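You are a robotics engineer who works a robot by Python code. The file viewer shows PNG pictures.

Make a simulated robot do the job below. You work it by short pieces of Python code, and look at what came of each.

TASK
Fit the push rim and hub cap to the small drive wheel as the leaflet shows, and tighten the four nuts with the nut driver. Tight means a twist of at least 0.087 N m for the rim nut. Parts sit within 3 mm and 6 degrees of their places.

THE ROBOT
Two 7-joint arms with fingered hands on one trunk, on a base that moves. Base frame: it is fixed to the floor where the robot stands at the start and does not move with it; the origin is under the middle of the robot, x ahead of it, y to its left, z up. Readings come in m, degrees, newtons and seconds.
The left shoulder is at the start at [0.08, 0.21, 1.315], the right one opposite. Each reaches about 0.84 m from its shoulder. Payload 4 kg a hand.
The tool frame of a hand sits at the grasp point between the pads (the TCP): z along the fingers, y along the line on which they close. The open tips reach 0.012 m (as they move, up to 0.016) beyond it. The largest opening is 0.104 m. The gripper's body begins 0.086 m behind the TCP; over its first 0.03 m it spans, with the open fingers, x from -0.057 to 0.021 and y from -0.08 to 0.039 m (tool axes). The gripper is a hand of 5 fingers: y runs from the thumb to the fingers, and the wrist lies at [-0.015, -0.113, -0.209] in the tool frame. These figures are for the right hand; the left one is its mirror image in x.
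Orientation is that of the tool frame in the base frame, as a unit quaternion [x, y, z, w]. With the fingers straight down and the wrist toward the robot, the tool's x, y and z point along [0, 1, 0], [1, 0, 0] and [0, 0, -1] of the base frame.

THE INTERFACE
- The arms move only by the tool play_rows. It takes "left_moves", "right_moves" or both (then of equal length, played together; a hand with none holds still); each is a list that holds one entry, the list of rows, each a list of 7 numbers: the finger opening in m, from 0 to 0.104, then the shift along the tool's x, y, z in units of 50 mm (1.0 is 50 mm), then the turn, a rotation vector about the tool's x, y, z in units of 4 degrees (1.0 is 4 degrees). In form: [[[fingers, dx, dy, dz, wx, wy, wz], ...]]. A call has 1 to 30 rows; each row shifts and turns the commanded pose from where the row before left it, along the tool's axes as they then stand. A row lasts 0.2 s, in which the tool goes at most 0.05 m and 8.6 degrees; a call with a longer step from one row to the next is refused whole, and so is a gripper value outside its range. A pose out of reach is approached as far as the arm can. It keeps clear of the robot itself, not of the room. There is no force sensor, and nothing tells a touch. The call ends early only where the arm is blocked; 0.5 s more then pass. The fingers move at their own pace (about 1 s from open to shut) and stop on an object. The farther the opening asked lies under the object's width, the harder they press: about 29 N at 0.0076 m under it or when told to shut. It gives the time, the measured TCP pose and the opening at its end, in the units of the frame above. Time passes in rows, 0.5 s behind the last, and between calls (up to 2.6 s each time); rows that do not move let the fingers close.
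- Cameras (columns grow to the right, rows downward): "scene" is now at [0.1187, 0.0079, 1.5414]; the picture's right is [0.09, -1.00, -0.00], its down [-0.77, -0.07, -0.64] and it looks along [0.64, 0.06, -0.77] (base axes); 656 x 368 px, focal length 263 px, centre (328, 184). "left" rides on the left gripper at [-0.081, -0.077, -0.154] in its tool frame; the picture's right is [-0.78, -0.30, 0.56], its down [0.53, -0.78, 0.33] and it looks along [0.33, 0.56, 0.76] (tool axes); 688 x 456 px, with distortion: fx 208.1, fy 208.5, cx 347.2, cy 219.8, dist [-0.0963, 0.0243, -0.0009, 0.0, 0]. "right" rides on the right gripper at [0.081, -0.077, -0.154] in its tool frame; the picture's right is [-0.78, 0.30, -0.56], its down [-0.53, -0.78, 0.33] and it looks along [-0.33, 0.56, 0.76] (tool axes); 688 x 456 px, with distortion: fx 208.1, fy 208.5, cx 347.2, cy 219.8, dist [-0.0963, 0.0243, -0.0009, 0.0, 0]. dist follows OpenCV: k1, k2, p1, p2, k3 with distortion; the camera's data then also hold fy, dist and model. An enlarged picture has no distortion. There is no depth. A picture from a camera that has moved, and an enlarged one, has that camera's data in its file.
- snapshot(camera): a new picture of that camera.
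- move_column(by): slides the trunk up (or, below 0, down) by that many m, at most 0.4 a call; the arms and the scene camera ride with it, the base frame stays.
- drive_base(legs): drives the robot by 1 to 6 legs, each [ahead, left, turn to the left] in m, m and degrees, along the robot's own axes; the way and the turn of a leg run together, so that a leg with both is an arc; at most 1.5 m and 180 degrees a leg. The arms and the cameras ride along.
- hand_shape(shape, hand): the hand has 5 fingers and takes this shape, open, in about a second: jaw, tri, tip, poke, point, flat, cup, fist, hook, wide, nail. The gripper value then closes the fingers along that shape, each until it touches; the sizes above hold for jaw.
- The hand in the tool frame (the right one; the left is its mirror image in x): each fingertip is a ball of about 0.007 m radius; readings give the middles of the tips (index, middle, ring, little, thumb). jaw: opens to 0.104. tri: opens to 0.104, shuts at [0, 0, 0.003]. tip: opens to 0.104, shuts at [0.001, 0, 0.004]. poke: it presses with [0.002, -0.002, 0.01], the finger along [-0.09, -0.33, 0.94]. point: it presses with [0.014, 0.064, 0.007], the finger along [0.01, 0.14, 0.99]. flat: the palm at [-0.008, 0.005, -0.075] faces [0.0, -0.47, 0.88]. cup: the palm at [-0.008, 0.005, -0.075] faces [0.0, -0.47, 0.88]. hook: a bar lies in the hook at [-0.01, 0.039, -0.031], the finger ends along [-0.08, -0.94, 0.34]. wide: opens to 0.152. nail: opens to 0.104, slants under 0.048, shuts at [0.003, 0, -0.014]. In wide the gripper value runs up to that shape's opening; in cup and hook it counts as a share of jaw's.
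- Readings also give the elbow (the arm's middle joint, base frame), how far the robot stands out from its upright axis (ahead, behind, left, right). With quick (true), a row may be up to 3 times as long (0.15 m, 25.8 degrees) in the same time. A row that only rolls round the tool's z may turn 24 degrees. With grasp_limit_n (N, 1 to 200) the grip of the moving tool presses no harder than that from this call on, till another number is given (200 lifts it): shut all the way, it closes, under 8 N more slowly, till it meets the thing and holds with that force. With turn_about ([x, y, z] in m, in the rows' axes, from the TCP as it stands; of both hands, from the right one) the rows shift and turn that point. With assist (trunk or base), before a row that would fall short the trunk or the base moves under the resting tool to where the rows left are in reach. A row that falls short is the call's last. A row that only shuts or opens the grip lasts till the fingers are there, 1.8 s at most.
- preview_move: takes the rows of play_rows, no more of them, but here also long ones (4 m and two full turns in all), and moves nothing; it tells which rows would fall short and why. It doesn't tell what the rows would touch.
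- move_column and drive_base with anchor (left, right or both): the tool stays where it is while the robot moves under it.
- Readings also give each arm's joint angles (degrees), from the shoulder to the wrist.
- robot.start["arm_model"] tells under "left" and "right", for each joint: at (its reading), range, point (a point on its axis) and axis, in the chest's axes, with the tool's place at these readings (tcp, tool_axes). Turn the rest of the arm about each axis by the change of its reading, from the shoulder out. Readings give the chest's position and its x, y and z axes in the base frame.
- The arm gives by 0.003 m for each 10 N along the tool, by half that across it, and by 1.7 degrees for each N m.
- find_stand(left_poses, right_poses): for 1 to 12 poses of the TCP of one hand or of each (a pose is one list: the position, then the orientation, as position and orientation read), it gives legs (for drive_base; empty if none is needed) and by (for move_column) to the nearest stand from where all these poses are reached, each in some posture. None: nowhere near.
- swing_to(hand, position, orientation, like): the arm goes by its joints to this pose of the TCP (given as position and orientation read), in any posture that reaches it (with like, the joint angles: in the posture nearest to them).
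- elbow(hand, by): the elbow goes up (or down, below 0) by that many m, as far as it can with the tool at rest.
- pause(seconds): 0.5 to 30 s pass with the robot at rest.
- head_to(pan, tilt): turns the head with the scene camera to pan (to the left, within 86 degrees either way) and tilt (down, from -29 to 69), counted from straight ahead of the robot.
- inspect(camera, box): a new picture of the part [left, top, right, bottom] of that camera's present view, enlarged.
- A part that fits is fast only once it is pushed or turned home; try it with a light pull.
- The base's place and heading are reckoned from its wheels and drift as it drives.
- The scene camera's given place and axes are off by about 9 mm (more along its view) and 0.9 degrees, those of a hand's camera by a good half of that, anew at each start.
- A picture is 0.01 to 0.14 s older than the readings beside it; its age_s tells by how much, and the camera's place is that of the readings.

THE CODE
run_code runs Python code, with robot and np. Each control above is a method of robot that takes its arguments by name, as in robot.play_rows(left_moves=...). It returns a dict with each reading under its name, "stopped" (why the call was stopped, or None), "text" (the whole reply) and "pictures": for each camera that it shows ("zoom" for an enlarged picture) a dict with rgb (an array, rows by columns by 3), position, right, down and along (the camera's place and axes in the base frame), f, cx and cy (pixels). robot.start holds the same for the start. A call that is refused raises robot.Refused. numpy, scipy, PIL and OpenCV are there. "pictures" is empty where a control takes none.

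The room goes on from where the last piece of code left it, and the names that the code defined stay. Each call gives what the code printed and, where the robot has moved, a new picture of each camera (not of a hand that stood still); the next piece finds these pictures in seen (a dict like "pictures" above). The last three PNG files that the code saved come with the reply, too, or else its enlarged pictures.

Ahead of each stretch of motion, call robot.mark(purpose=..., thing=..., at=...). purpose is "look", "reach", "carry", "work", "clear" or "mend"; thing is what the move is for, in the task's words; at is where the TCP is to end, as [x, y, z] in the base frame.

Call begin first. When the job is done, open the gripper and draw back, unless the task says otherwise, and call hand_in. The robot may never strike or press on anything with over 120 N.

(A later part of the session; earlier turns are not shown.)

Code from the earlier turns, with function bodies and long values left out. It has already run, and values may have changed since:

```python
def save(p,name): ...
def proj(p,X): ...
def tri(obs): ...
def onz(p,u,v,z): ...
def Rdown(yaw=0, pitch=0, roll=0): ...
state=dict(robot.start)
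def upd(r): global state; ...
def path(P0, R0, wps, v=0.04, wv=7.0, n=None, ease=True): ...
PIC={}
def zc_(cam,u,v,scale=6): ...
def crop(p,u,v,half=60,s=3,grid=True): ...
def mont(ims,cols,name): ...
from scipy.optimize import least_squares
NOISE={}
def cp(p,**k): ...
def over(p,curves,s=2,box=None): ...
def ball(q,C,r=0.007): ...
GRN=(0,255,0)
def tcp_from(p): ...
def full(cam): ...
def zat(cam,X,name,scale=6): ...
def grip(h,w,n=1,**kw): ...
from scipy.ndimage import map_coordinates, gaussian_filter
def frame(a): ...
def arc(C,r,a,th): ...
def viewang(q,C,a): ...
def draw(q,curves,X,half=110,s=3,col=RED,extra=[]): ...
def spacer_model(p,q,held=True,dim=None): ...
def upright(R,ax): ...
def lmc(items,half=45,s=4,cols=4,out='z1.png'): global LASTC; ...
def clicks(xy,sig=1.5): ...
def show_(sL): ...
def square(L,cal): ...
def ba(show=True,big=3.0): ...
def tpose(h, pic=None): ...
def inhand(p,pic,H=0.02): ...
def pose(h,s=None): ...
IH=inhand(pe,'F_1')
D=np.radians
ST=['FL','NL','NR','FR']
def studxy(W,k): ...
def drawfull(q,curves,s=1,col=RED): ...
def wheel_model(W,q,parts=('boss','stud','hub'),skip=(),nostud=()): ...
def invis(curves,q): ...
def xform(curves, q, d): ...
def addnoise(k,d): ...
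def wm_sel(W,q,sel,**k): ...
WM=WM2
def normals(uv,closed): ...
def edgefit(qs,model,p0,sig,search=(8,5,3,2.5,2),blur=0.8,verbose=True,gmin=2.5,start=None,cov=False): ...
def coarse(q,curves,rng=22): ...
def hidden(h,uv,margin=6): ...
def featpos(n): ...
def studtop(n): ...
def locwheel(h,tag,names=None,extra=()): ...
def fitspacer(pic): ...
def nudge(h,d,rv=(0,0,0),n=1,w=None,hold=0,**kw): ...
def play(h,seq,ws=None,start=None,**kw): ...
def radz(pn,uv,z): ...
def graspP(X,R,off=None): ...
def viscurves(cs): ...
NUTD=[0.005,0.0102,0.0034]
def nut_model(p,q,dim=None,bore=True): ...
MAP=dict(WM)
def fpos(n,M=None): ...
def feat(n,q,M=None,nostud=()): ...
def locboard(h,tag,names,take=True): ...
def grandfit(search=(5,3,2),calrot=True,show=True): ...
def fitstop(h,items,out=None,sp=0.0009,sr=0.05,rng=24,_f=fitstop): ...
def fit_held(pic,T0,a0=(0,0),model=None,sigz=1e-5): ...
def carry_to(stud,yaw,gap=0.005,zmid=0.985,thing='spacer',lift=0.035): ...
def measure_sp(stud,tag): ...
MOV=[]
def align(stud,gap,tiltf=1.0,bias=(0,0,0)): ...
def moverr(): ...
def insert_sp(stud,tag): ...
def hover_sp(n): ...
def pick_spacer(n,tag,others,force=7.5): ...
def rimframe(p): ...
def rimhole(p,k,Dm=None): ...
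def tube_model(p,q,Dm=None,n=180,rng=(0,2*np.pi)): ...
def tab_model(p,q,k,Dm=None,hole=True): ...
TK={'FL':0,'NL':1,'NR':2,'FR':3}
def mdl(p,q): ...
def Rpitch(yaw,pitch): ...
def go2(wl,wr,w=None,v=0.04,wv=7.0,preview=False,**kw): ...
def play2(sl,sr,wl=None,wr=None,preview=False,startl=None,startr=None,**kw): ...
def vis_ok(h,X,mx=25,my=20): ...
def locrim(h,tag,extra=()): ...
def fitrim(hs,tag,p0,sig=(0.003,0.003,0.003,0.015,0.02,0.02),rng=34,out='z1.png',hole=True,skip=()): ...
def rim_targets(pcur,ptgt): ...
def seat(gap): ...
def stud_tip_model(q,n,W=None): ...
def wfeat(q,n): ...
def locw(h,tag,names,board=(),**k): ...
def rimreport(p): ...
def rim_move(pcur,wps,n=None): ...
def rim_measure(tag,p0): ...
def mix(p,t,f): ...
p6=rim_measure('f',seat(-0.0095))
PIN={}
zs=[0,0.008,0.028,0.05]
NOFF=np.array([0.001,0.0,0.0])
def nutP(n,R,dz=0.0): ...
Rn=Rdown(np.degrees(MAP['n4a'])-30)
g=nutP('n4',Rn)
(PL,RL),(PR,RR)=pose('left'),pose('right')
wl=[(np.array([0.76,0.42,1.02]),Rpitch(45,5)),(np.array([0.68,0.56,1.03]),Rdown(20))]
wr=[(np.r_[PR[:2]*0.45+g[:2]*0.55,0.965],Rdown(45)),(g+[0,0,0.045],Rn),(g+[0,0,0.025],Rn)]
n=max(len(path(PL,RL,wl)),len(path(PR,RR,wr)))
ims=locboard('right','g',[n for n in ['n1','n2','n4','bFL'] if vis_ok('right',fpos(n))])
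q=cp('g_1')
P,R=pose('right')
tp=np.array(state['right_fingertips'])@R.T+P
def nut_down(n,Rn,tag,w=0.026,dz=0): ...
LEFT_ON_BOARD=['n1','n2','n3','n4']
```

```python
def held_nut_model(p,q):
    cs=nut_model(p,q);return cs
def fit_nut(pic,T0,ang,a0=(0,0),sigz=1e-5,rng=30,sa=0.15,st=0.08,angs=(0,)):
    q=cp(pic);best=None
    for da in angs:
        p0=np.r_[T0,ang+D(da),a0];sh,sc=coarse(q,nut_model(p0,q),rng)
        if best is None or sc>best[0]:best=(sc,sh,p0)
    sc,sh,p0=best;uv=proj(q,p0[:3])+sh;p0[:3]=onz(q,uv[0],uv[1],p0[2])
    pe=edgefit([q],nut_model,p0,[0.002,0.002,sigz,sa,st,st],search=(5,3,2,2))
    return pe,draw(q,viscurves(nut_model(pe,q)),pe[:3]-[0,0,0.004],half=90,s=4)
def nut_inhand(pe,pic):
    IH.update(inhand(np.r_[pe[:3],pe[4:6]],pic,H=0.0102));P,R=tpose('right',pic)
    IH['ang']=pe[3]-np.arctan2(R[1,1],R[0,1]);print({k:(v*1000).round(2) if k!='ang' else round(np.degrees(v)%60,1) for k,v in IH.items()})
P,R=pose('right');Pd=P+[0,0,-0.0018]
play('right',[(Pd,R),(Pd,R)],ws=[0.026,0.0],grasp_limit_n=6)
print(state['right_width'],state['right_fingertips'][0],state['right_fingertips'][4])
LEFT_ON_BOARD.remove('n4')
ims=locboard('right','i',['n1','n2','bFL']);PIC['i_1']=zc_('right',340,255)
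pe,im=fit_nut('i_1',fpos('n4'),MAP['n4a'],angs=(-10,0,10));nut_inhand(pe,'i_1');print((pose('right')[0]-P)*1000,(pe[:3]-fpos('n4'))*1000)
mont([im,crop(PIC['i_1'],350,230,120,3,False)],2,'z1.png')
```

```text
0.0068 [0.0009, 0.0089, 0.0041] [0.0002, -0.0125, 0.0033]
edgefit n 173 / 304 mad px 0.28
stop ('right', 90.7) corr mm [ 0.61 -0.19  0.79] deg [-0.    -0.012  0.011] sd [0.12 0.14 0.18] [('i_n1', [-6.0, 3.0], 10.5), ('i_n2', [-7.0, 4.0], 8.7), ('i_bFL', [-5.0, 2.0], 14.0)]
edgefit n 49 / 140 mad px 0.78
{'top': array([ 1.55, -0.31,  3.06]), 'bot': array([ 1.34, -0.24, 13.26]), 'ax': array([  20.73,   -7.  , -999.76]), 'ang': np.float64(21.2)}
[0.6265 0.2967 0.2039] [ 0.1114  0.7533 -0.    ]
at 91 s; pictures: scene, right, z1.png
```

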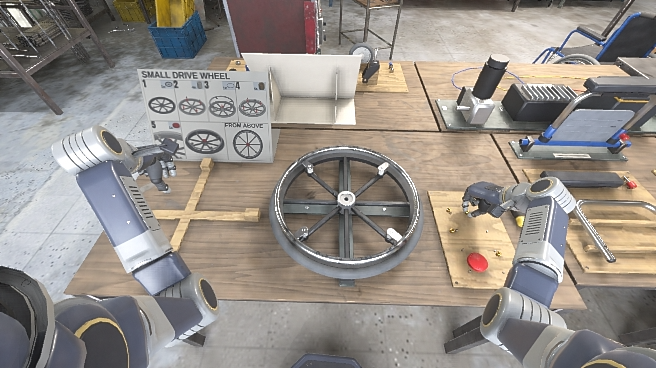

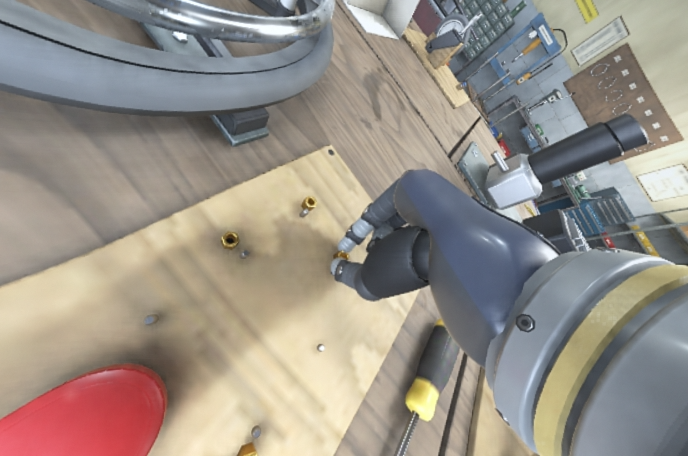

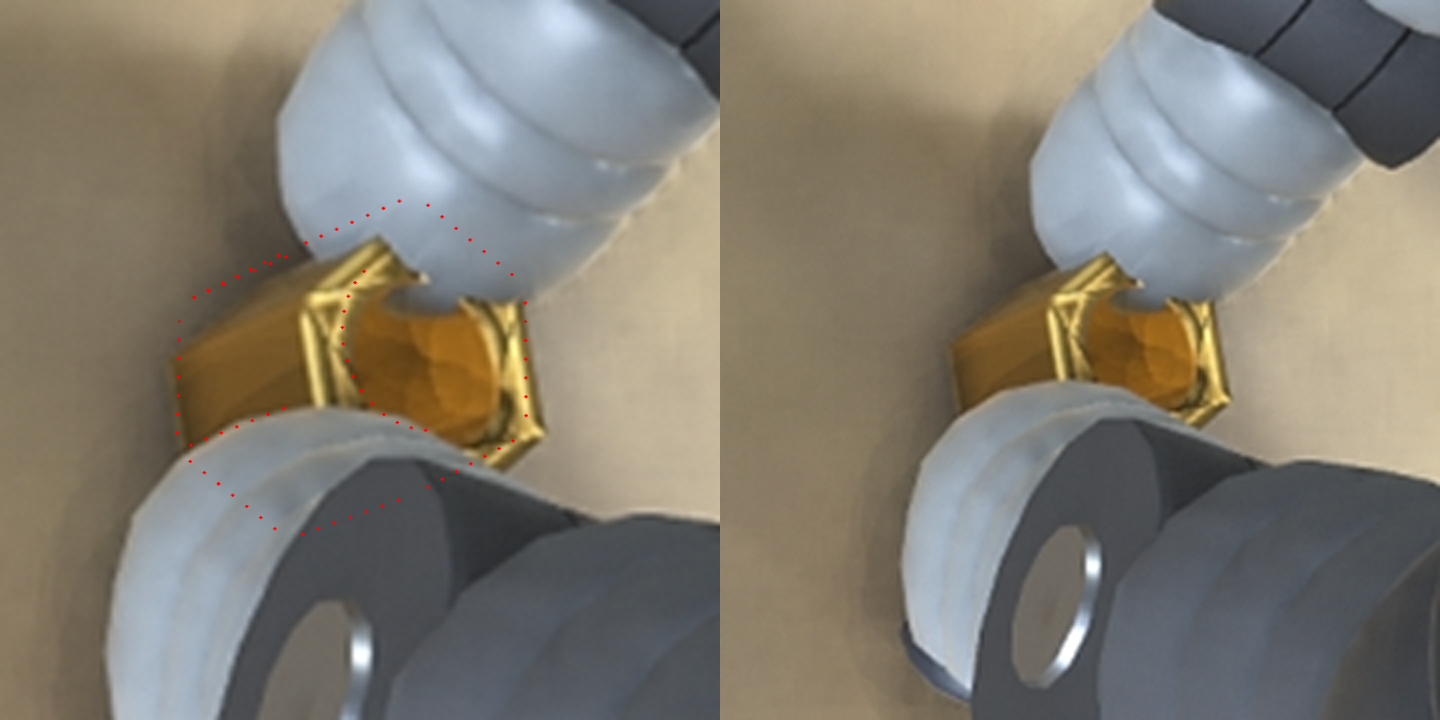

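```python
def nut_verts(p):
    T=np.array(p[:3]);a=np.array([p[4],p[5],1.]);a/=np.linalg.norm(a);rc=NUTD[0]/np.cos(np.pi/6);th=p[3]+np.arange(6)*np.pi/3
    return arc(T-0.0004*a,rc,a,th),arc(T-(NUTD[1]-0.0004)*a,rc,a,th)
NUTD=[MAP['nAF'],MAP['nH'],MAP['nrb']]
def brass(q):
    im=gaussian_filter(q['rgb'].astype(np.float32),(0.7,0.7,0));return (im[...,0]-im[...,2])/(im[...,0]+20)
def held_nut_model(p,q):
    cs=nut_model(p,q)
    if 'nmask' in q:return [(c[0],c[1],c[2]&m) for c,m in zip(cs,q['nmask'])]
    return cs
def set_nmask(p,q,thr=0.36):
    b=brass(q);cs=nut_model(p,q);c0=proj(q,np.array(p[:3])-[0,0,0.005]);ms=[]
    for c in cs:
        uv=proj(q,c[0]);d=c0-uv;d/=np.linalg.norm(d,axis=1)[:,None];m=np.zeros(len(uv))
        for s in(1.5,3,4.5):
            w=uv+s*d;m=np.maximum(m,map_coordinates(b,[w[:,1],w[:,0]],order=1))
        ms.append(m>thr)
    q['nmask']=ms
def fit_held_nut(pic,p0,sigz=1e-5,search=(4,3,2,2),sa=0.08,st=0.06):
    q=cp(pic);p=np.array(p0,float)
    for S in search:
        set_nmask(p,q);p=edgefit([q],held_nut_model,p0,[0.0015,0.0015,sigz,sa,st,st],search=(S,),start=p,verbose=S==search[-1])
    return p,draw(q,viscurves(held_nut_model(p,q)),p[:3]-[0,0,0.004],half=80,s=4)
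q=cp('i_1');uv0=np.round(proj(q,pe[:3]-[0,0,0.004]))-90
cl=(np.array([(380,237),(301,297),(524,300),(545,437),(169,363)])+0.5)/4-0.5+uv0
p0=np.r_[fpos('n4'),MAP['n4a'],0,0];tv,bv=nut_verts(p0);ut=proj(q,tv)
idx=[int(np.argmin(np.linalg.norm(ut-(c-[0,10]),axis=1))) for c in cl[:4]];print(idx)
def r_(x):
    p=p0+x*[1e-3,1e-3,1e-8,0.1,0.1,0.1];tv,bv=nut_verts(p)
    return np.r_[(proj(q,np.r_[tv[idx],bv[idx[1]][None]])-cl).ravel(),x*0.3]
s=least_squares(r_,np.zeros(6));p1=p0+s.x*[1e-3,1e-3,1e-8,0.1,0.1,0.1];print(s.fun.round(1),p1-p0)
pe,im=fit_held_nut('i_1',p1);nut_inhand(pe,'i_1');print(pe-p0)
mont([im],1,'z1.png')
```

```text
[0, 1, 5, 4]
[ 3.8 -2.8 -0.9  1.3 -2.4 -1.1 -1.2  1.2  0.7  1.3 -0.1 -0.1 -0.   0.   0.1  0.2] [-0.0004 -0.0003 -0.      0.0091  0.0245  0.0505]
edgefit n 41 / 140 mad px 0.34
edgefit n 42 / 140 mad px 0.28
{'top': array([ 1.2 , -1.09,  3.06]), 'bot': array([ 0.72, -1.75, 13.22]), 'ax': array([  47.33,   64.27, -996.81]), 'ang': np.float64(27.0)}
[-0.0004  0.0001 -0.     -0.0538  0.0287  0.0715]
at 91 s; pictures: z1.png
```

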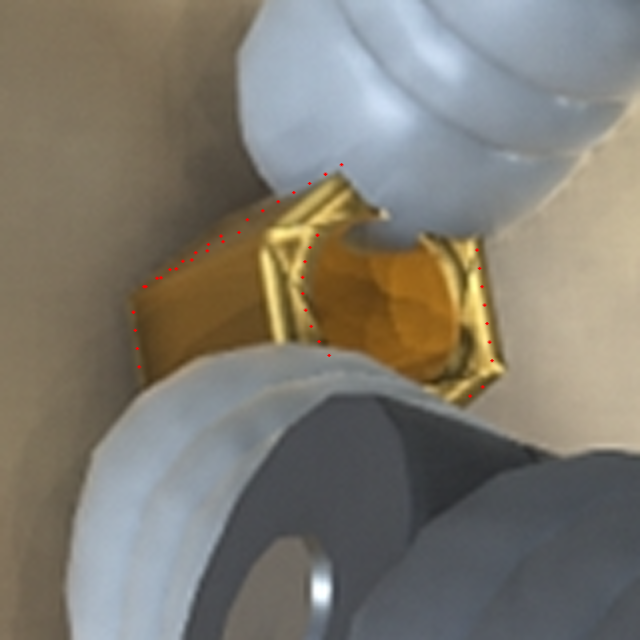

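```python
def nut_pred():
    P,R=pose('right');a=R@IH['ax'];return np.r_[P+R@IH['top'],IH['ang']+np.arctan2(R[1,1],R[0,1]),a[:2]/a[2]]
P,R=pose('right')
robot.mark(purpose='carry',thing='nut',at=(studtop('NR')+[0,0,0.01]).tolist())
play('right',[(P+[0,0,z],R) for z in(0.006,0.014,0.022)])
ims=locboard('right','j',['n1','n2','bFL']);PIC['j_1']=zc_('right',340,255);print((pose('right')[0]-P)*1000,state['right_width'],state['right_fingertips'][0],state['right_fingertips'][4])
pe,im=fit_held_nut('j_1',nut_pred(),search=(7,5,3,2));nut_inhand(pe,'j_1')
zat('scene',pe[:3],'js_1');qs=cp('js_1')
mont([im,crop(PIC['j_1'],355,228,80,4,False),draw(qs,viscurves(nut_model(pe,qs)),pe[:3],half=40,s=8)],3,'z1.png')
```

```text
edgefit n 179 / 304 mad px 0.26
stop ('right', 91.7) corr mm [ 0.57 -0.46 -0.13] deg [-0.006  0.007 -0.029] sd [0.13 0.15 0.2 ] [('j_n1', [-4.0, -2.0], 10.8), ('j_n2', [-6.0, 0.0], 9.7), ('j_bFL', [-4.0, -3.0], 14.0)]
[-0.6788  0.2589 18.9486] 0.0036 [0.0014, 0.0092, 0.0047] [0.0002, -0.0125, 0.0033]
edgefit n 41 / 140 mad px 0.36
{'top': array([ 1.28, -1.59,  3.06]), 'bot': array([ 0.98, -2.35, 13.22]), 'ax': array([  29.3 ,   74.35, -996.8 ]), 'ang': np.float64(29.4)}
at 92 s; pictures: scene, right, z1.png
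```

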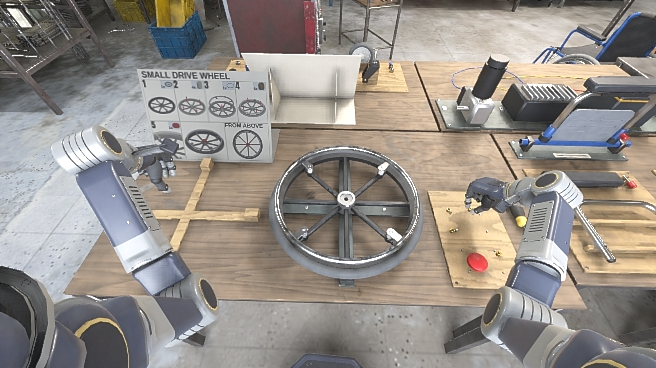

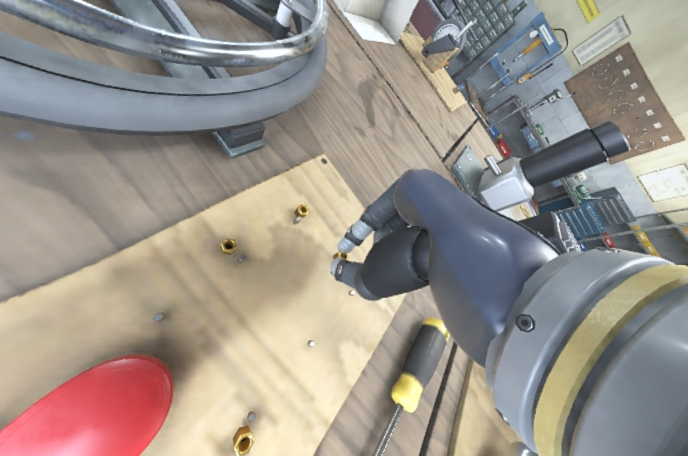

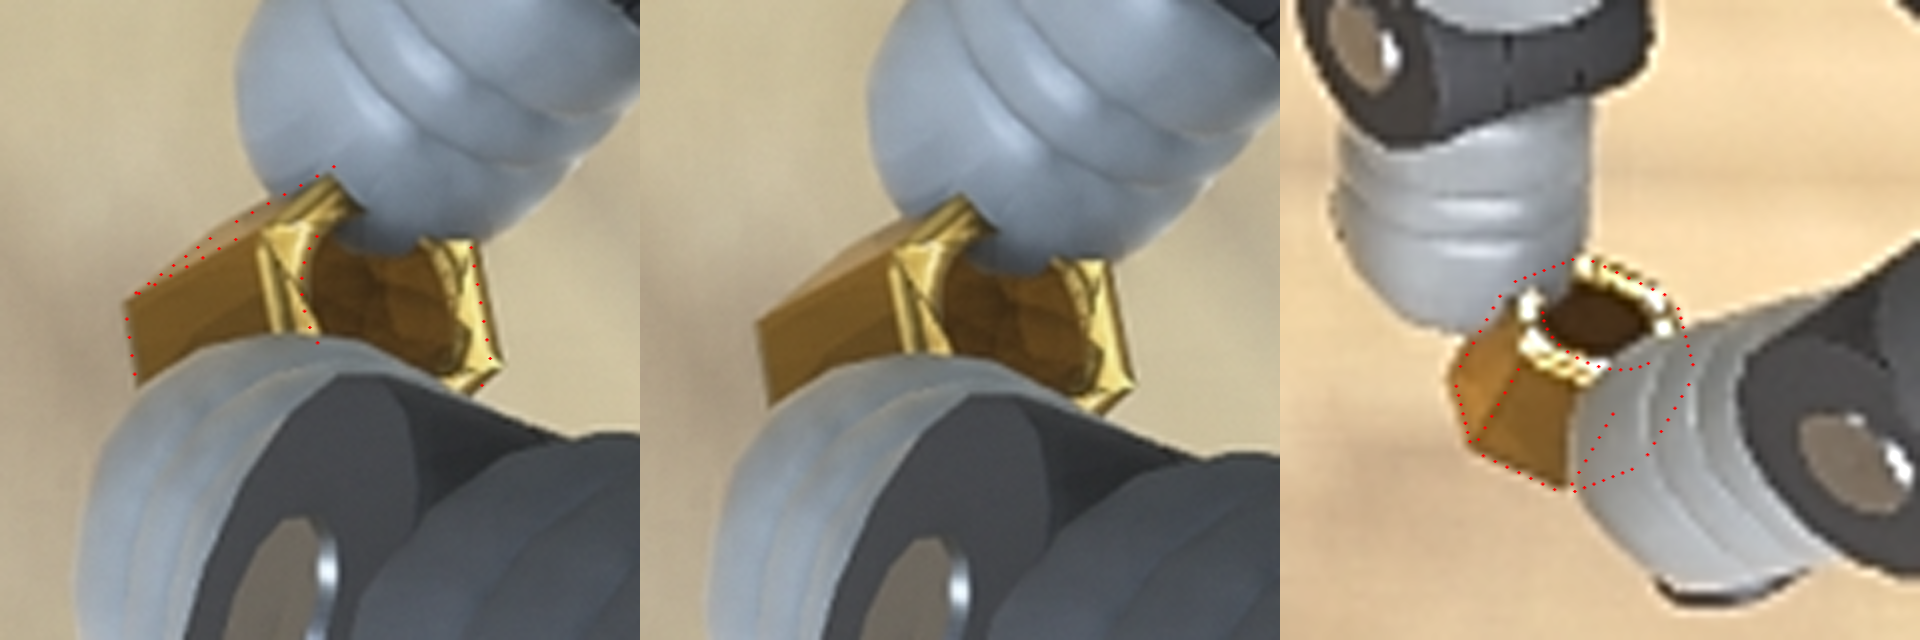

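```python
RIM=p6.copy()
def fit_nut2(pics,p0,search=(5,3,2,2),sigz=0.0008,sa=0.08,st=0.06,sxy=0.0015,out=None):
    qs=[cp(x) for x in pics];p=np.array(p0,float)
    for S in search:
        for q in qs:set_nmask(p,q,0.36)
        p=edgefit(qs,held_nut_model,p0,[sxy,sxy,sigz,sa,st,st],search=(S,),start=p,verbose=False)
    ims=[draw(q,viscurves(held_nut_model(p,q)),p[:3]-[0,0,0.004],half=80 if q['cam']!='scene' else 32,s=3 if q['cam']!='scene' else 7) for q in qs]
    return p,ims
locs=fitstop('scene',[(n,(lambda m:lambda q:feat(m,q))(m)) for n,m in[('js_1','n1'),('js_1','n2'),('js_1','bFL')]],rng=6)
pe,ims=fit_nut2(['j_1','js_1'],nut_pred());nut_inhand(pe,'j_1')
r=carry_to('NR',65,gap=0.005,zmid=0.985,thing='nut',lift=0.04)
print(state['right_joint angles'],state['right_width'])
def wfeat2(q,n):
    if n=='hub':return wm_sel(WM,q,[n])
    cs=wm_sel(WM,q,[n],nostud=ST)+tab_model(RIM,q,TK[n],hole=False)
    if n not in NUTON:cs+=[(c[0],c[1],c[2]&(c[0][:,2]>0.925)) for c in stud_tip_model(q,n)]
    return cs
NUTON=set()
def locw2(h,tag,names=None,board=(),rng=26,**k):
    items=[]
    for n in names or ST+['hub']:
        X=featpos(n)+([0,0,0.012] if n!='hub' else [0,0,0])
        if names is None and not vis_ok(h,X):continue
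        zat(h,X,f'{tag}{h[0]}_{n}');items.append((f'{tag}{h[0]}_{n}',(lambda n:lambda q:wfeat2(q,n))(n)))
    for n in board:
        if vis_ok(h,fpos(n)):
            zat(h,fpos(n),f'{tag}{h[0]}_{n}');items.append((f'{tag}{h[0]}_{n}',(lambda n:lambda q:feat(n,q))(n)))
    return fitstop(h,items,rng=rng if h!='scene' else 5,**k)
def measure_nut(stud,tag,scene=True,sigz=0.0004,snames=None):
    i1=locw2('right',tag,board=['bFL','bNL']);PIC[tag+'_1']=zc_('right',335,255);pics=[tag+'_1'];i2=[]
    if scene:
        i2=locw2('scene',tag,snames or ['hub']+ST);zat('scene',studtop(stud),tag+'s_1');pics.append(tag+'s_1')
    pe,ims=fit_nut2(pics,nut_pred(),sigz=sigz);nut_inhand(pe,tag+'_1')
    P,R=pose('right');B=P+R@IH['bot'];print('d mm',((studtop(stud)-B)*1000).round(2),'axis',R@IH['ax'],'w',state['right_width'],'abs ang',round(np.degrees(pe[3])%60,1))
    mont(i1+i2,6,'z1.png');q=cp(tag+'_1');uv=proj(q,pe[:3]-[0,0,0.008])
    mont(ims+[crop(q,uv[0],uv[1],120,2,False)]+([crop(PIC[tag+'s_1'],328,176,48,5,False)] if scene else []),4,'z2.png');return pe
pe=measure_nut('NR','k')
```

```text
edgefit n 174 / 304 mad px 0.28
stop ('scene', 91.7) corr mm [-0.24 -0.13  0.04] deg [-0.005  0.005 -0.006] sd [0.63 0.62 0.74] [('js_1', [-1.0, -1.0], 11.2), ('js_1', [0.0, -1.0], 11.3), ('js_1', [0.0, 0.0], 10.1)]
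{'top': array([ 1.26, -1.6 ,  3.08]), 'bot': array([ 1.05, -2.29, 13.25]), 'ax': array([  20.11,   67.53, -997.51]), 'ang': np.float64(30.0)}
right at [ 0.6462 -0.014   0.9495] err mm [-0.8953 -0.826   0.8426] deg [ 0.24 -0.01 -0.26] w 0.0037 rows 11 t 95.2
[20.2, 17.3, -14.9, 94.8, 43.0, -93.9, -59.6] 0.0037
edgefit n 347 / 552 mad px 0.28
stop ('right', 95.2) corr mm [ 1.07  1.73 -0.04] deg [-0.02   0.013 -0.068] sd [0.09 0.11 0.13] [('kr_FL', [-1.0, 1.0], 12.1), ('kr_NL', [-4.0, 1.0], 12.1), ('kr_NR', [-5.0, 8.0], 5.8), ('kr_bFL', [1.0, 6.0], 10.7)]
edgefit n 509 / 790 mad px 0.28
stop ('scene', 95.2) corr mm [-0.58  0.36  0.45] deg [-0.008  0.004 -0.028] sd [0.35 0.47 0.43] [('ks_hub', [0.0, 0.0], 13.5), ('ks_FL', [0.0, 0.0], 11.3), ('ks_NL', [1.0, -1.0], 7.9), ('ks_NR', [0.0, -1.0], 9.9), ('ks_FR', [-1.0, 0.0], 11.0)]
{'top': array([ 1.03, -1.41,  2.91]), 'bot': array([ 0.86, -2.21, 13.08]), 'ax': array([  17.26,   78.13, -996.79]), 'ang': np.float64(29.9)}
d mm [-0.41 -0.77 -5.93] axis [0.0072 0.0046 1.    ] w 0.0037 abs ang 34.5
at 95 s; pictures: scene, right, z1.png, z2.png
```

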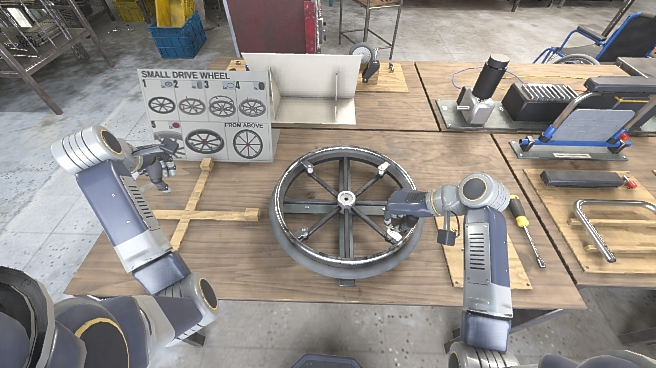

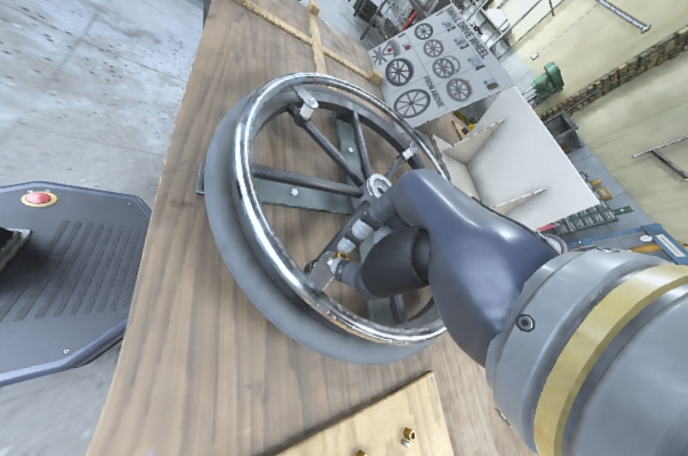

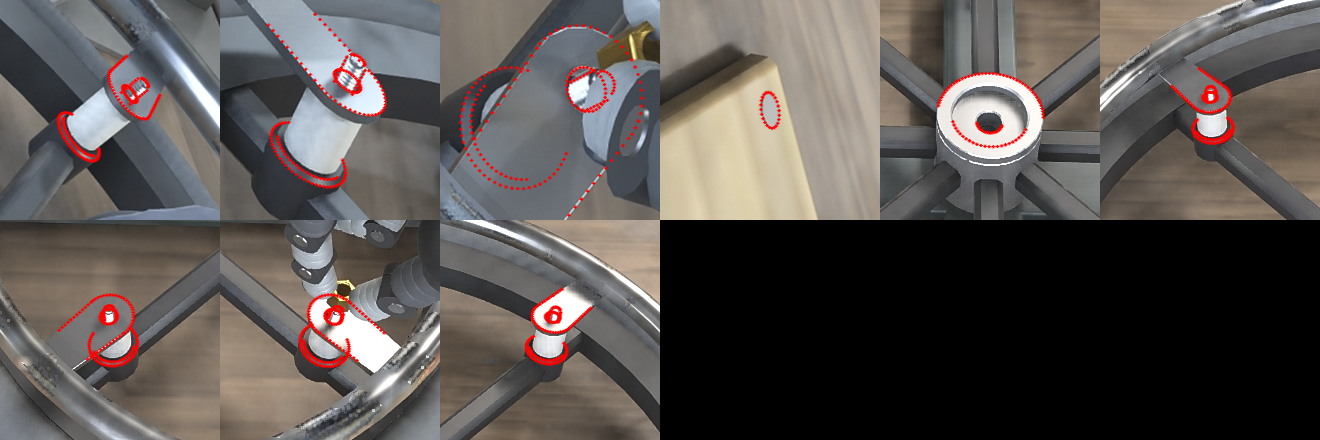

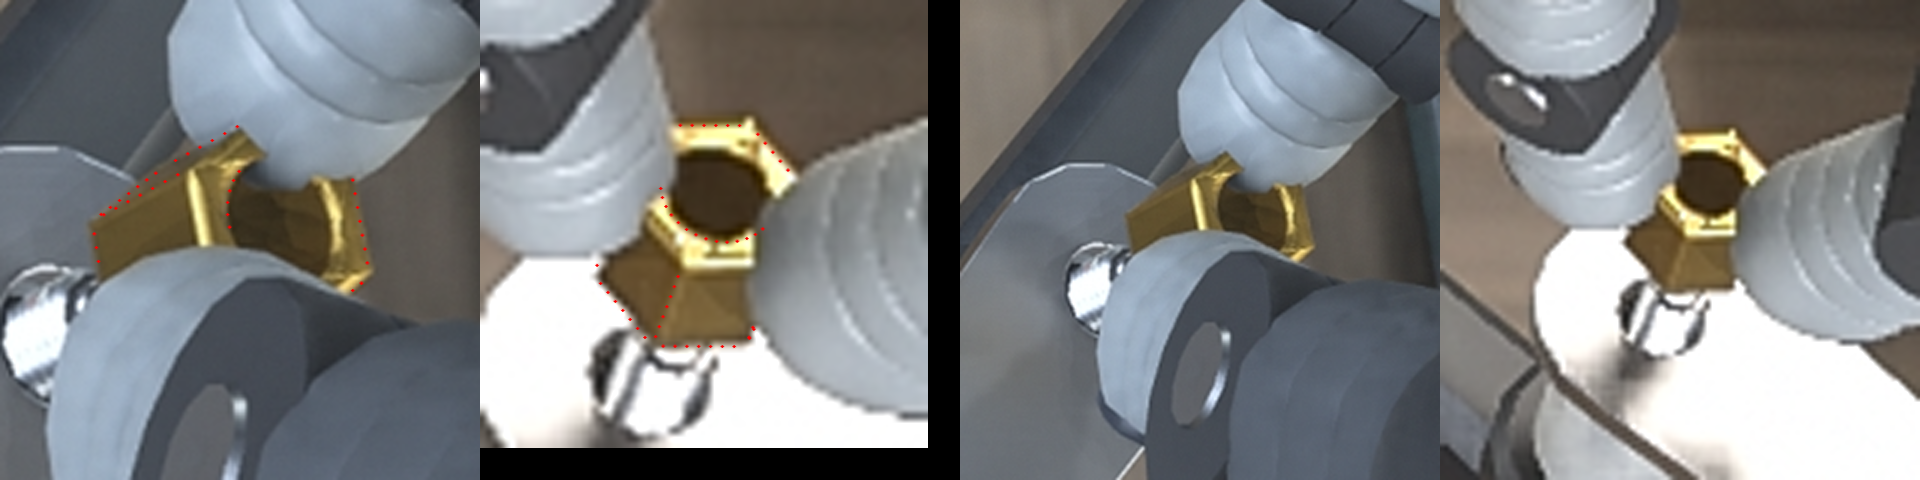

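```python
align('NR',0.0012)
pe=measure_nut('NR','l');moverr()
```

```text
edgefit n 338 / 552 mad px 0.26
stop ('right', 96.0) corr mm [1.14 1.24 0.35] deg [ 0.005 -0.055 -0.05 ] sd [0.09 0.12 0.13] [('lr_FL', [-4.0, 2.0], 12.3), ('lr_NL', [-6.0, 2.0], 12.2), ('lr_NR', [-8.0, 8.0], 5.4), ('lr_bFL', [-3.0, 5.0], 10.8)]
edgefit n 496 / 790 mad px 0.26
stop ('scene', 96.0) corr mm [-0.52  0.31  0.38] deg [-0.003  0.003 -0.025] sd [0.36 0.48 0.44] [('ls_hub', [-1.0, 0.0], 13.3), ('ls_FL', [0.0, 0.0], 11.2), ('ls_NL', [1.0, -1.0], 7.6), ('ls_NR', [0.0, 0.0], 8.9), ('ls_FR', [0.0, 0.0], 11.2)]
{'top': array([ 0.99, -1.29,  3.07]), 'bot': array([ 0.73, -2.2 , 13.22]), 'ax': array([  25.16,   89.13, -995.7 ]), 'ang': np.float64(29.5)}
d mm [-0.8  1.1 -1.4] axis [0.0009 0.0111 0.9999] w 0.0037 abs ang 34.1
asked [-0.5 -0.8 -4.7] err [ 0.72 -1.09  0.34] [0.13 0.19 0.02]
at 96 s; pictures: scene, right, z1.png, z2.png
```

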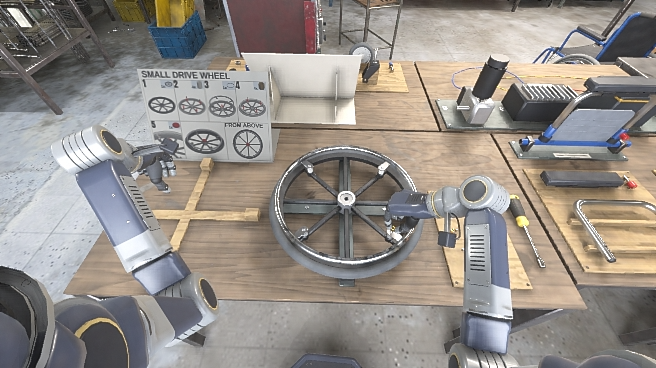

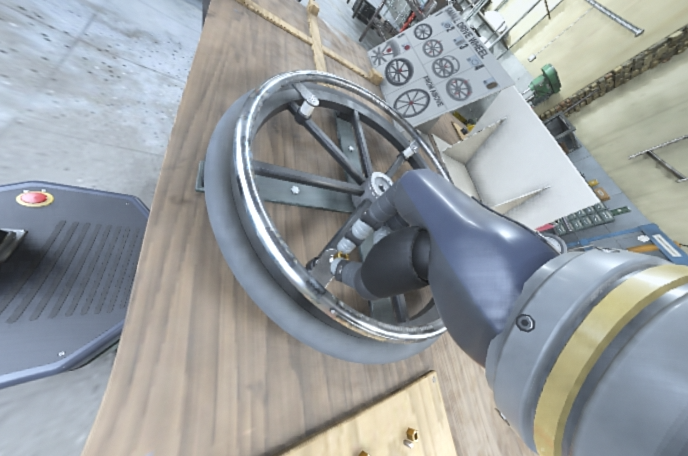

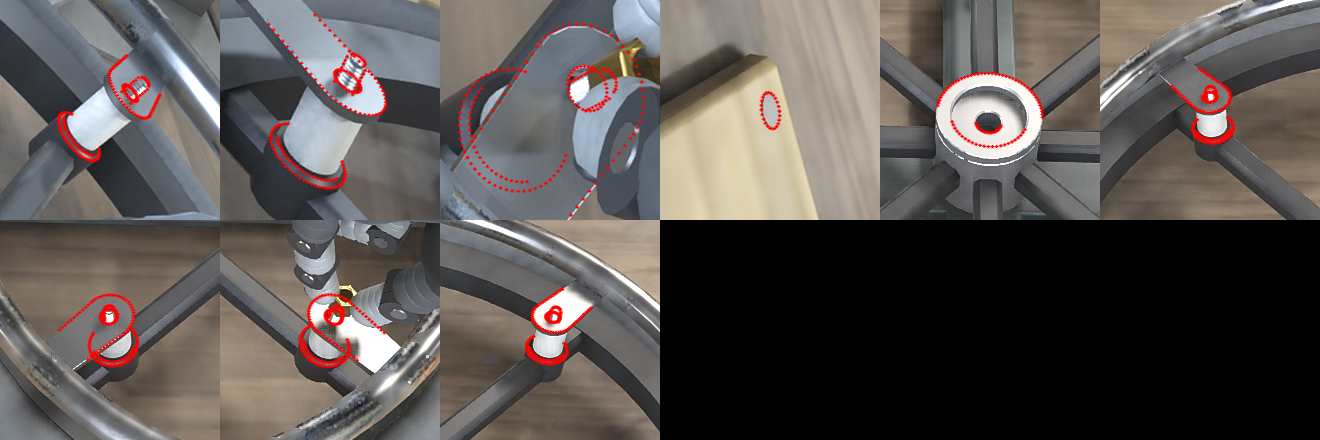

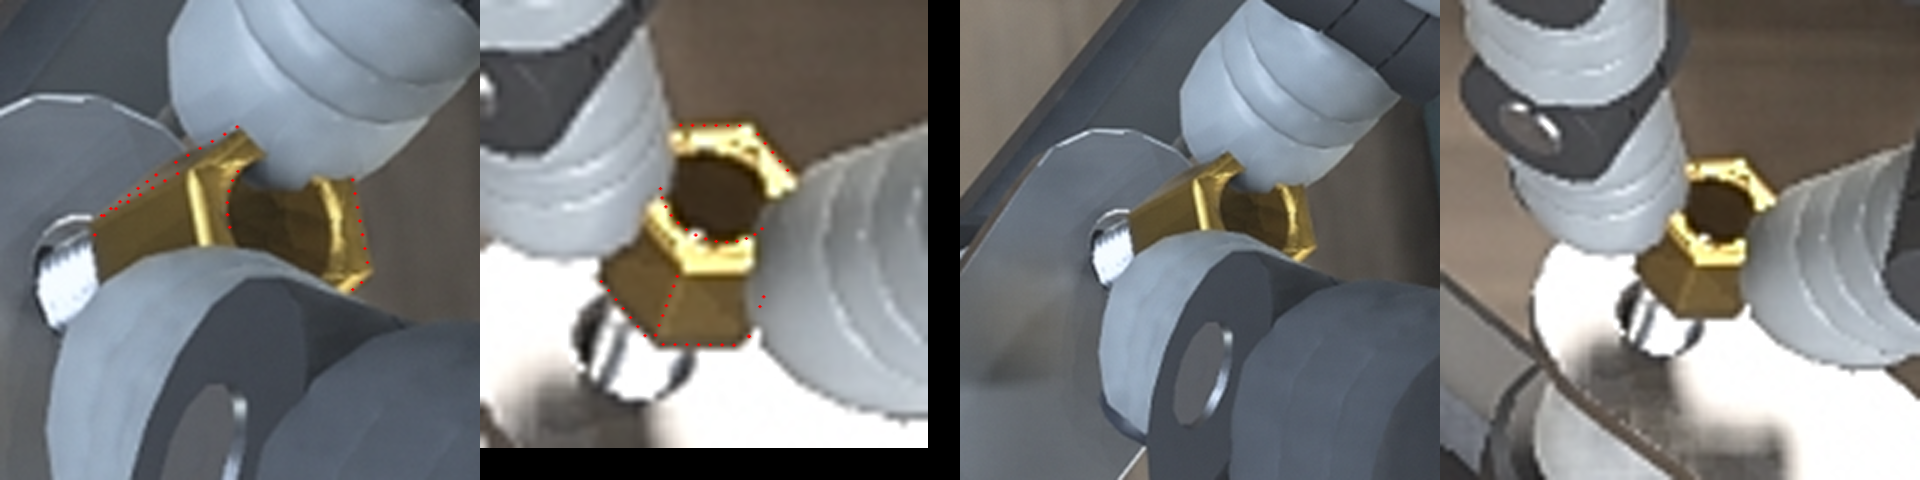

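```python
def lower_on(stud,depths,f=0.9):
    P,R=pose('right');B=P+R@IH['bot'];d=(studtop(stud)-B);lat=d*[f,f,0]
    seq=[(P+lat,R)]+[(P+lat+[0,0,d[2]-z],R) for z in depths]
    MOV.append(dict(P0=P,R0=R,P1=seq[-1][0],R1=R));return play('right',seq)
lower_on('NR',[0.0005,0.0025])
pe=measure_nut('NR','m',sigz=0.001);moverr()
```

```text
edgefit n 352 / 552 mad px 0.28
stop ('right', 96.8) corr mm [-0.38  1.76  0.09] deg [ 0.08   0.01  -0.075] sd [0.09 0.11 0.13] [('mr_FL', [0.0, 4.0], 12.2), ('mr_NL', [-1.0, 6.0], 12.2), ('mr_NR', [3.0, 11.0], 5.6), ('mr_bFL', [4.0, 7.0], 10.7)]
edgefit n 490 / 790 mad px 0.27
stop ('scene', 96.8) corr mm [-0.55  0.27  0.38] deg [-0.004  0.003 -0.022] sd [0.36 0.48 0.45] [('ms_hub', [0.0, 0.0], 13.4), ('ms_FL', [0.0, 0.0], 11.2), ('ms_NL', [1.0, -1.0], 7.7), ('ms_NR', [0.0, -1.0], 8.9), ('ms_FR', [0.0, 0.0], 11.1)]
{'top': array([ 0.9 , -1.51,  3.17]), 'bot': array([ 0.87, -2.41, 13.33]), 'ax': array([   2.52,   88.53, -996.07]), 'ang': np.float64(29.3)}
d mm [ 0.36 -0.06  2.19] axis [0.0214 0.0028 0.9998] w 0.0036 abs ang 33.9
asked [-0.7  1.  -3.9] err [-0.22  0.31  0.43] [-0.11  0.01 -0.01]
at 97 s; pictures: scene, right, z1.png, z2.png
```

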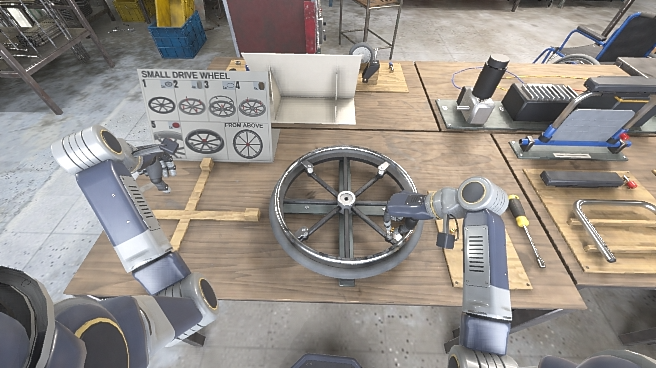

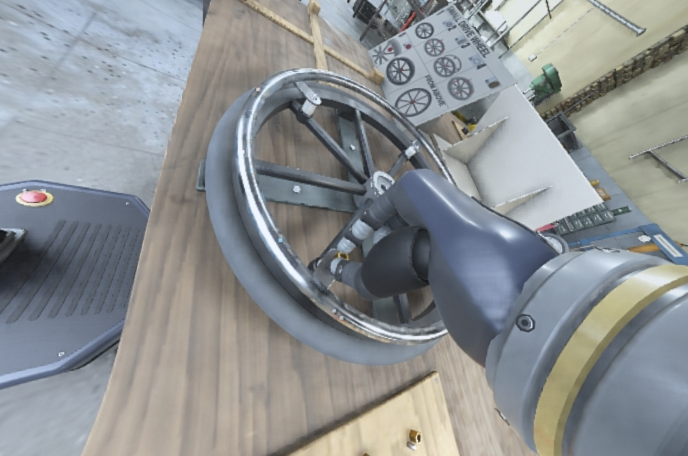

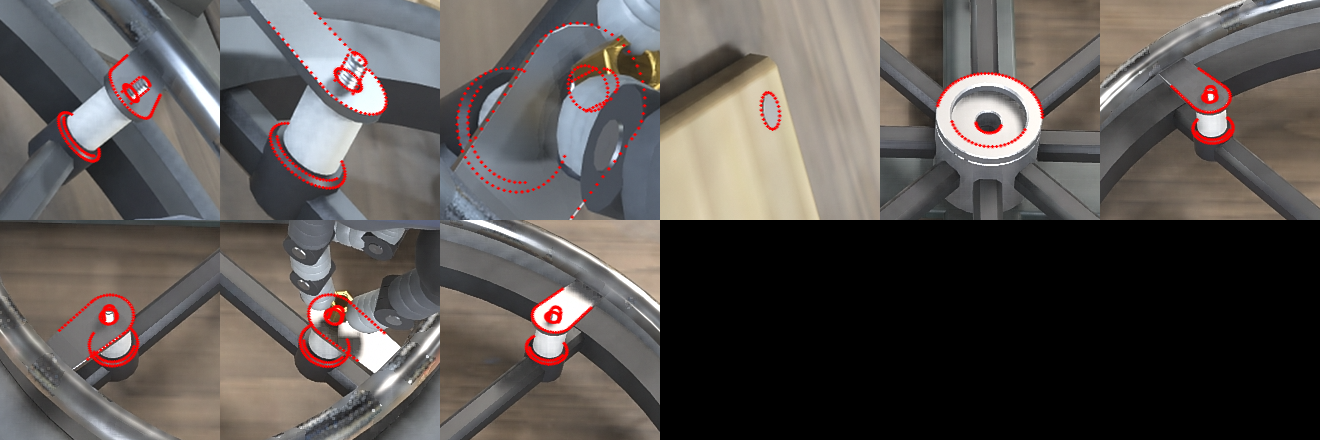

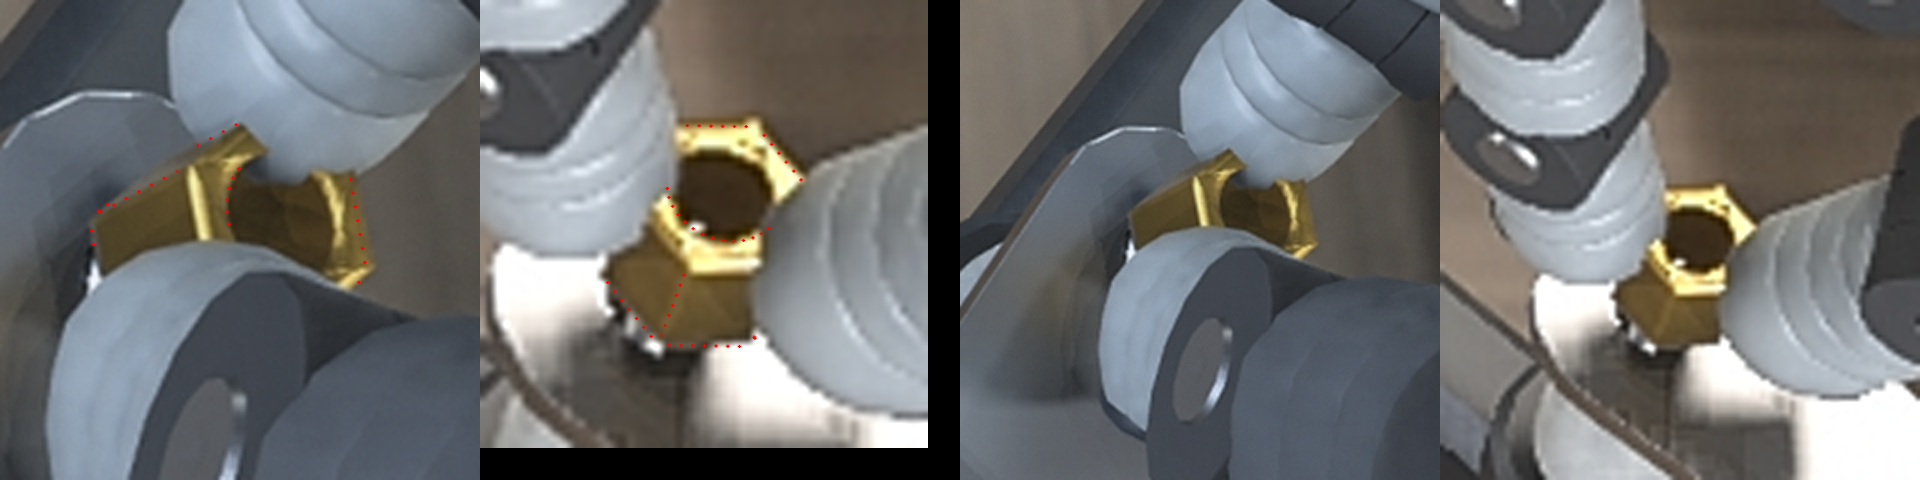

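```python
lower_on('NR',[0.0047],f=0.5)
pe=measure_nut('NR','n',sigz=0.0015);moverr()
```

```text
edgefit n 351 / 552 mad px 0.28
stop ('right', 97.5) corr mm [ 1.16  1.51 -0.94] deg [0.043 0.004 0.014] sd [0.09 0.1  0.13] [('nr_FL', [1.0, 1.0], 12.0), ('nr_NL', [-2.0, 0.0], 12.5), ('nr_NR', [-3.0, 7.0], 6.2), ('nr_bFL', [4.0, 9.0], 10.7)]
edgefit n 492 / 790 mad px 0.27
stop ('scene', 97.5) corr mm [-0.49  0.29  0.46] deg [-0.008  0.006 -0.03 ] sd [0.36 0.48 0.45] [('ns_hub', [0.0, 1.0], 13.3), ('ns_FL', [0.0, 0.0], 11.4), ('ns_NL', [1.0, -1.0], 7.7), ('ns_NR', [0.0, -1.0], 9.1), ('ns_FR', [-1.0, 0.0], 10.9)]
{'top': array([ 1.62, -1.98,  2.37]), 'bot': array([ 1.64, -2.89, 12.53]), 'ax': array([  -1.91,   89.27, -996.01]), 'ang': np.float64(29.2)}
d mm [ 0.41 -0.15  2.26] axis [0.024  0.0014 0.9997] w 0.0034 abs ang 33.9
asked [ 0.2 -0.  -2.5] err [0.66 0.29 1.67] [ 0.01 -0.1   0.04]
at 97 s; pictures: scene, z1.png, z2.png
```

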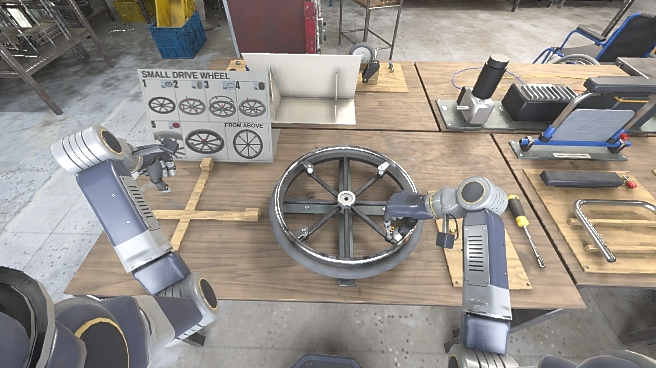

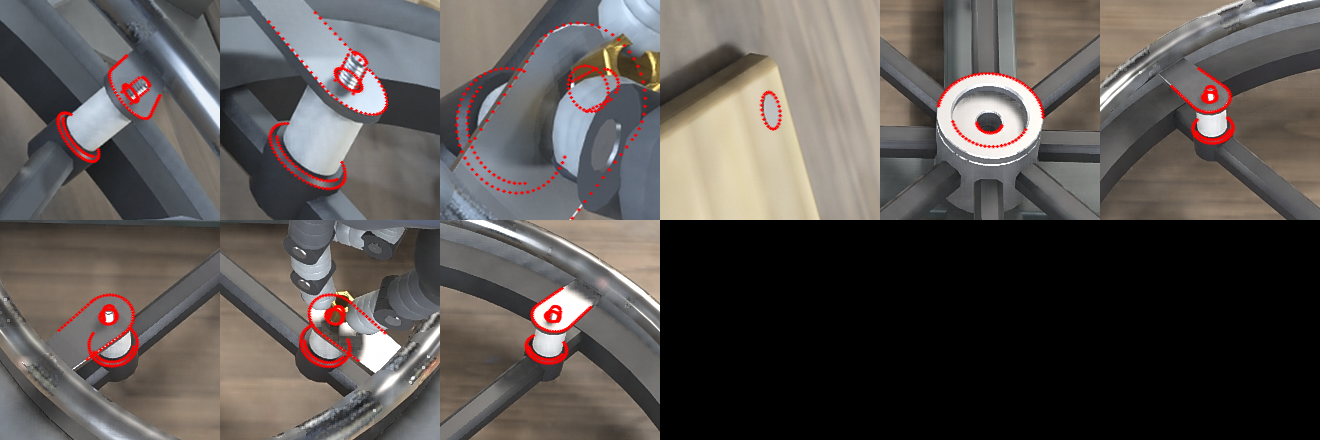

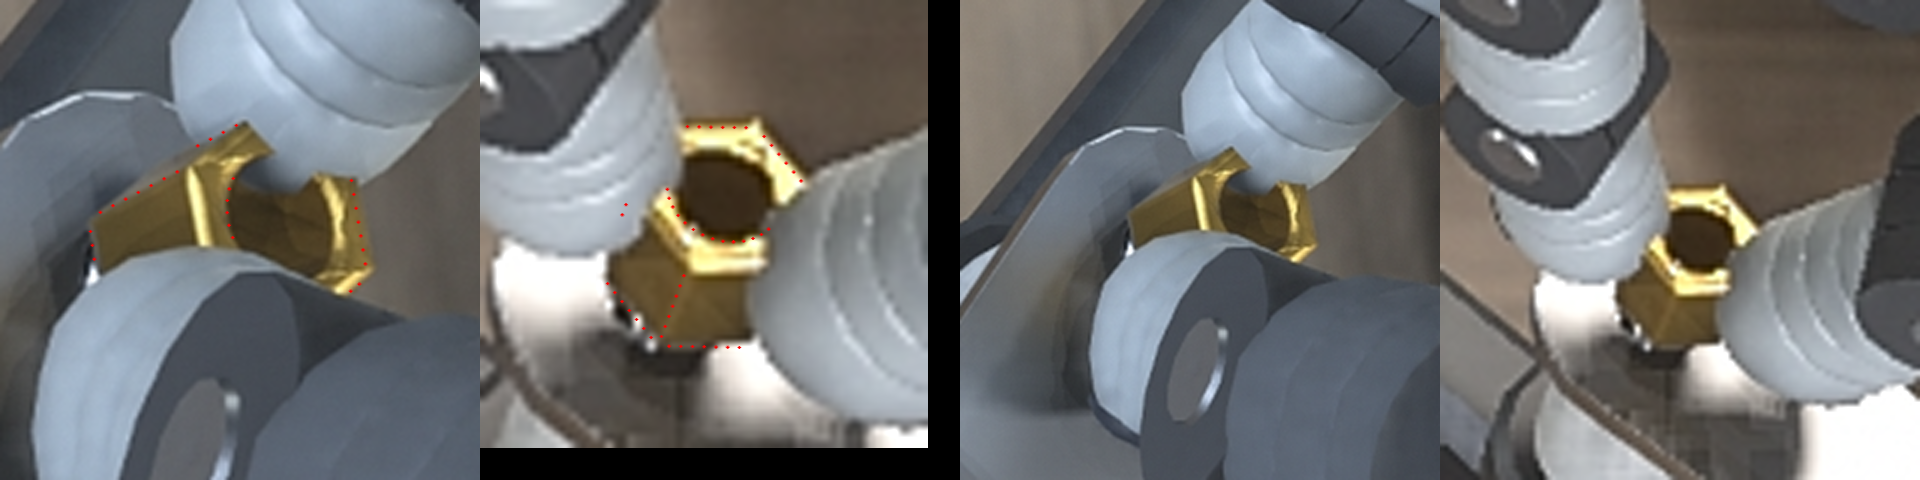

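```python
def stop_table():
    T={}
    for n,p in PIC.items():
        if p['cam']=='right' and ('right',p['t']) in NOISE and p['t']>5 and p['t'] not in(11.8,):T[p['t']]=(tcp_from(p),NOISE[('right',p['t'])])
    return T
T=stop_table();A=[];b=[]
for t,((P,R),nz) in sorted(T.items()):
    print(t,P,round(np.degrees(np.arctan2(R[1,1],R[0,1]))),(nz[:3]*1000).round(1),np.degrees(nz[3:]).round(2))
    A.append(np.c_[R[:2,:2],np.eye(2)]);b.append(nz[:2])
A=np.concatenate(A);b=np.concatenate(b);x=np.linalg.lstsq(A,b,rcond=None)[0];res=b-A@x
print(x*1000,res.reshape(-1,2).std(0)*1000,np.sqrt(np.diag(np.linalg.inv(A.T@A)))*res.std()*1000)
```

```text
5.4 [ 0.6317 -0.0927  1.1022] 0 [ 1.8  0.7 -0. ] [-0.04 -0.05  0.02]
8.3 [ 0.7154 -0.2605  0.9556] -10 [-0.6  0.  -0.3] [0.01 0.03 0.03]
10.5 [ 0.7129 -0.2665  0.8759] -10 [ 0.1 -0.  -0.1] [0.04 0.04 0.01]
14.5 [ 0.6451 -0.0186  0.962 ] 10 [-1.2  0.   0.4] [ 0.04  0.03 -0.02]
15.7 [ 0.6434 -0.0143  0.9473] 10 [ 0.9 -0.1  0.8] [-0.03  0.04 -0.01]
16.4 [ 0.6457 -0.0156  0.9487] 10 [0.4 0.2 0.2] [ 0.01 -0.07 -0.01]
17.8 [ 0.6468 -0.0158  0.9327] 10 [-0.9 -0.1 -0.3] [-0.02  0.01  0.02]
23.4 [ 0.7411 -0.317   0.9092] -10 [-0.2 -0.7 -0.6] [ 0.01 -0.   -0.03]
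26.5 [ 0.7388 -0.3175  0.8741] -10 [0.4 0.3 0.2] [ 0.02 -0.05 -0.09]
29.7 [ 0.872  -0.0013  0.9518] 5 [ 0.8 -0.5  0. ] [ 0.01  0.   -0.07]
30.5 [ 0.8719 -0.0042  0.9466] 5 [ 0.4 -0.4 -0.2] [-0.    0.   -0.06]
37.6 [ 0.8136 -0.2436  0.9045] -10 [-0.2 -0.3  0.6] [-0.02  0.    0.04]
39.9 [ 0.8146 -0.2469  0.8745] -10 [-0.2 -0.9 -1. ] [ 0.01 -0.02 -0.07]
43.6 [0.8611 0.2269 0.9506] 20 [ 0.6 -0.7 -0.7] [ 0.03 -0.   -0.04]
44.4 [0.8595 0.2273 0.9454] 20 [ 1.7 -0.5  0.5] [ 0.04 -0.02 -0.06]
52.6 [ 0.7995 -0.3069  0.907 ] -10 [-0.5 -0.4 -0.8] [-0.03  0.    0.03]
55.2 [ 0.7981 -0.3069  0.8729] -10 [1.8 0.  0.9] [ 0.01 -0.03 -0.11]
60.6 [0.6299 0.2168 0.9533] 30 [2.5 0.8 0.3] [ 0.02 -0.03  0.02]
61.4 [0.6318 0.2138 0.9476] 30 [ 1.7  0.8 -0.4] [ 0.05 -0.01 -0.03]
69.1 [0.6252 0.3964 0.9311] 71 [ 2.1  1.3 -0.6] [ 0.02  0.01 -0.02]
78.7 [ 0.6888 -0.0822  0.9552] 71 [1.9 0.7 0.8] [0.03 0.   0.03]
79.7 [ 0.6889 -0.0813  0.9433] 71 [1.2 1.1 0.3] [0.09 0.03 0.03]
81.0 [ 0.6868 -0.0796  0.9365] 71 [ 2.7 -0.1 -0.5] [ 0.08  0.05 -0.1 ]
81.7 [ 0.6879 -0.0796  0.9312] 71 [1.7 0.3 0.2] [-0.01  0.   -0.12]
88.1 [ 0.7677 -0.2659  0.8955] 27 [1.2 0.9 0.5] [-0.    0.    0.01]
89.0 [ 0.7676 -0.2633  0.8738] 27 [ 0.7 -0.8 -1.3] [-0.02  0.02  0.01]
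90.7 [ 0.7682 -0.2637  0.8719] 27 [ 0.6 -0.2  0.8] [-0.   -0.01  0.01]
91.7 [ 0.7677 -0.263   0.8918] 27 [ 0.6 -0.5 -0.1] [-0.01  0.01 -0.03]
95.2 [ 0.6462 -0.014   0.9495] 65 [ 1.1  1.7 -0. ] [-0.02  0.01 -0.07]
96.0 [ 0.6461 -0.0155  0.9445] 65 [1.1 1.2 0.4] [ 0.   -0.06 -0.05]
96.8 [ 0.6469 -0.0149  0.9414] 65 [-0.4  1.8  0.1] [ 0.08  0.01 -0.08]
97.5 [ 0.6462 -0.0145  0.9416] 65 [ 1.2  1.5 -0.9] [0.04 0.   0.01]
[-1.4423  0.3323  0.0093  1.2421] [0.8188 0.554 ] [0.2479 0.2481 0.248  0.2478]
at 97 s; pictures: none, as the robot has not moved
```

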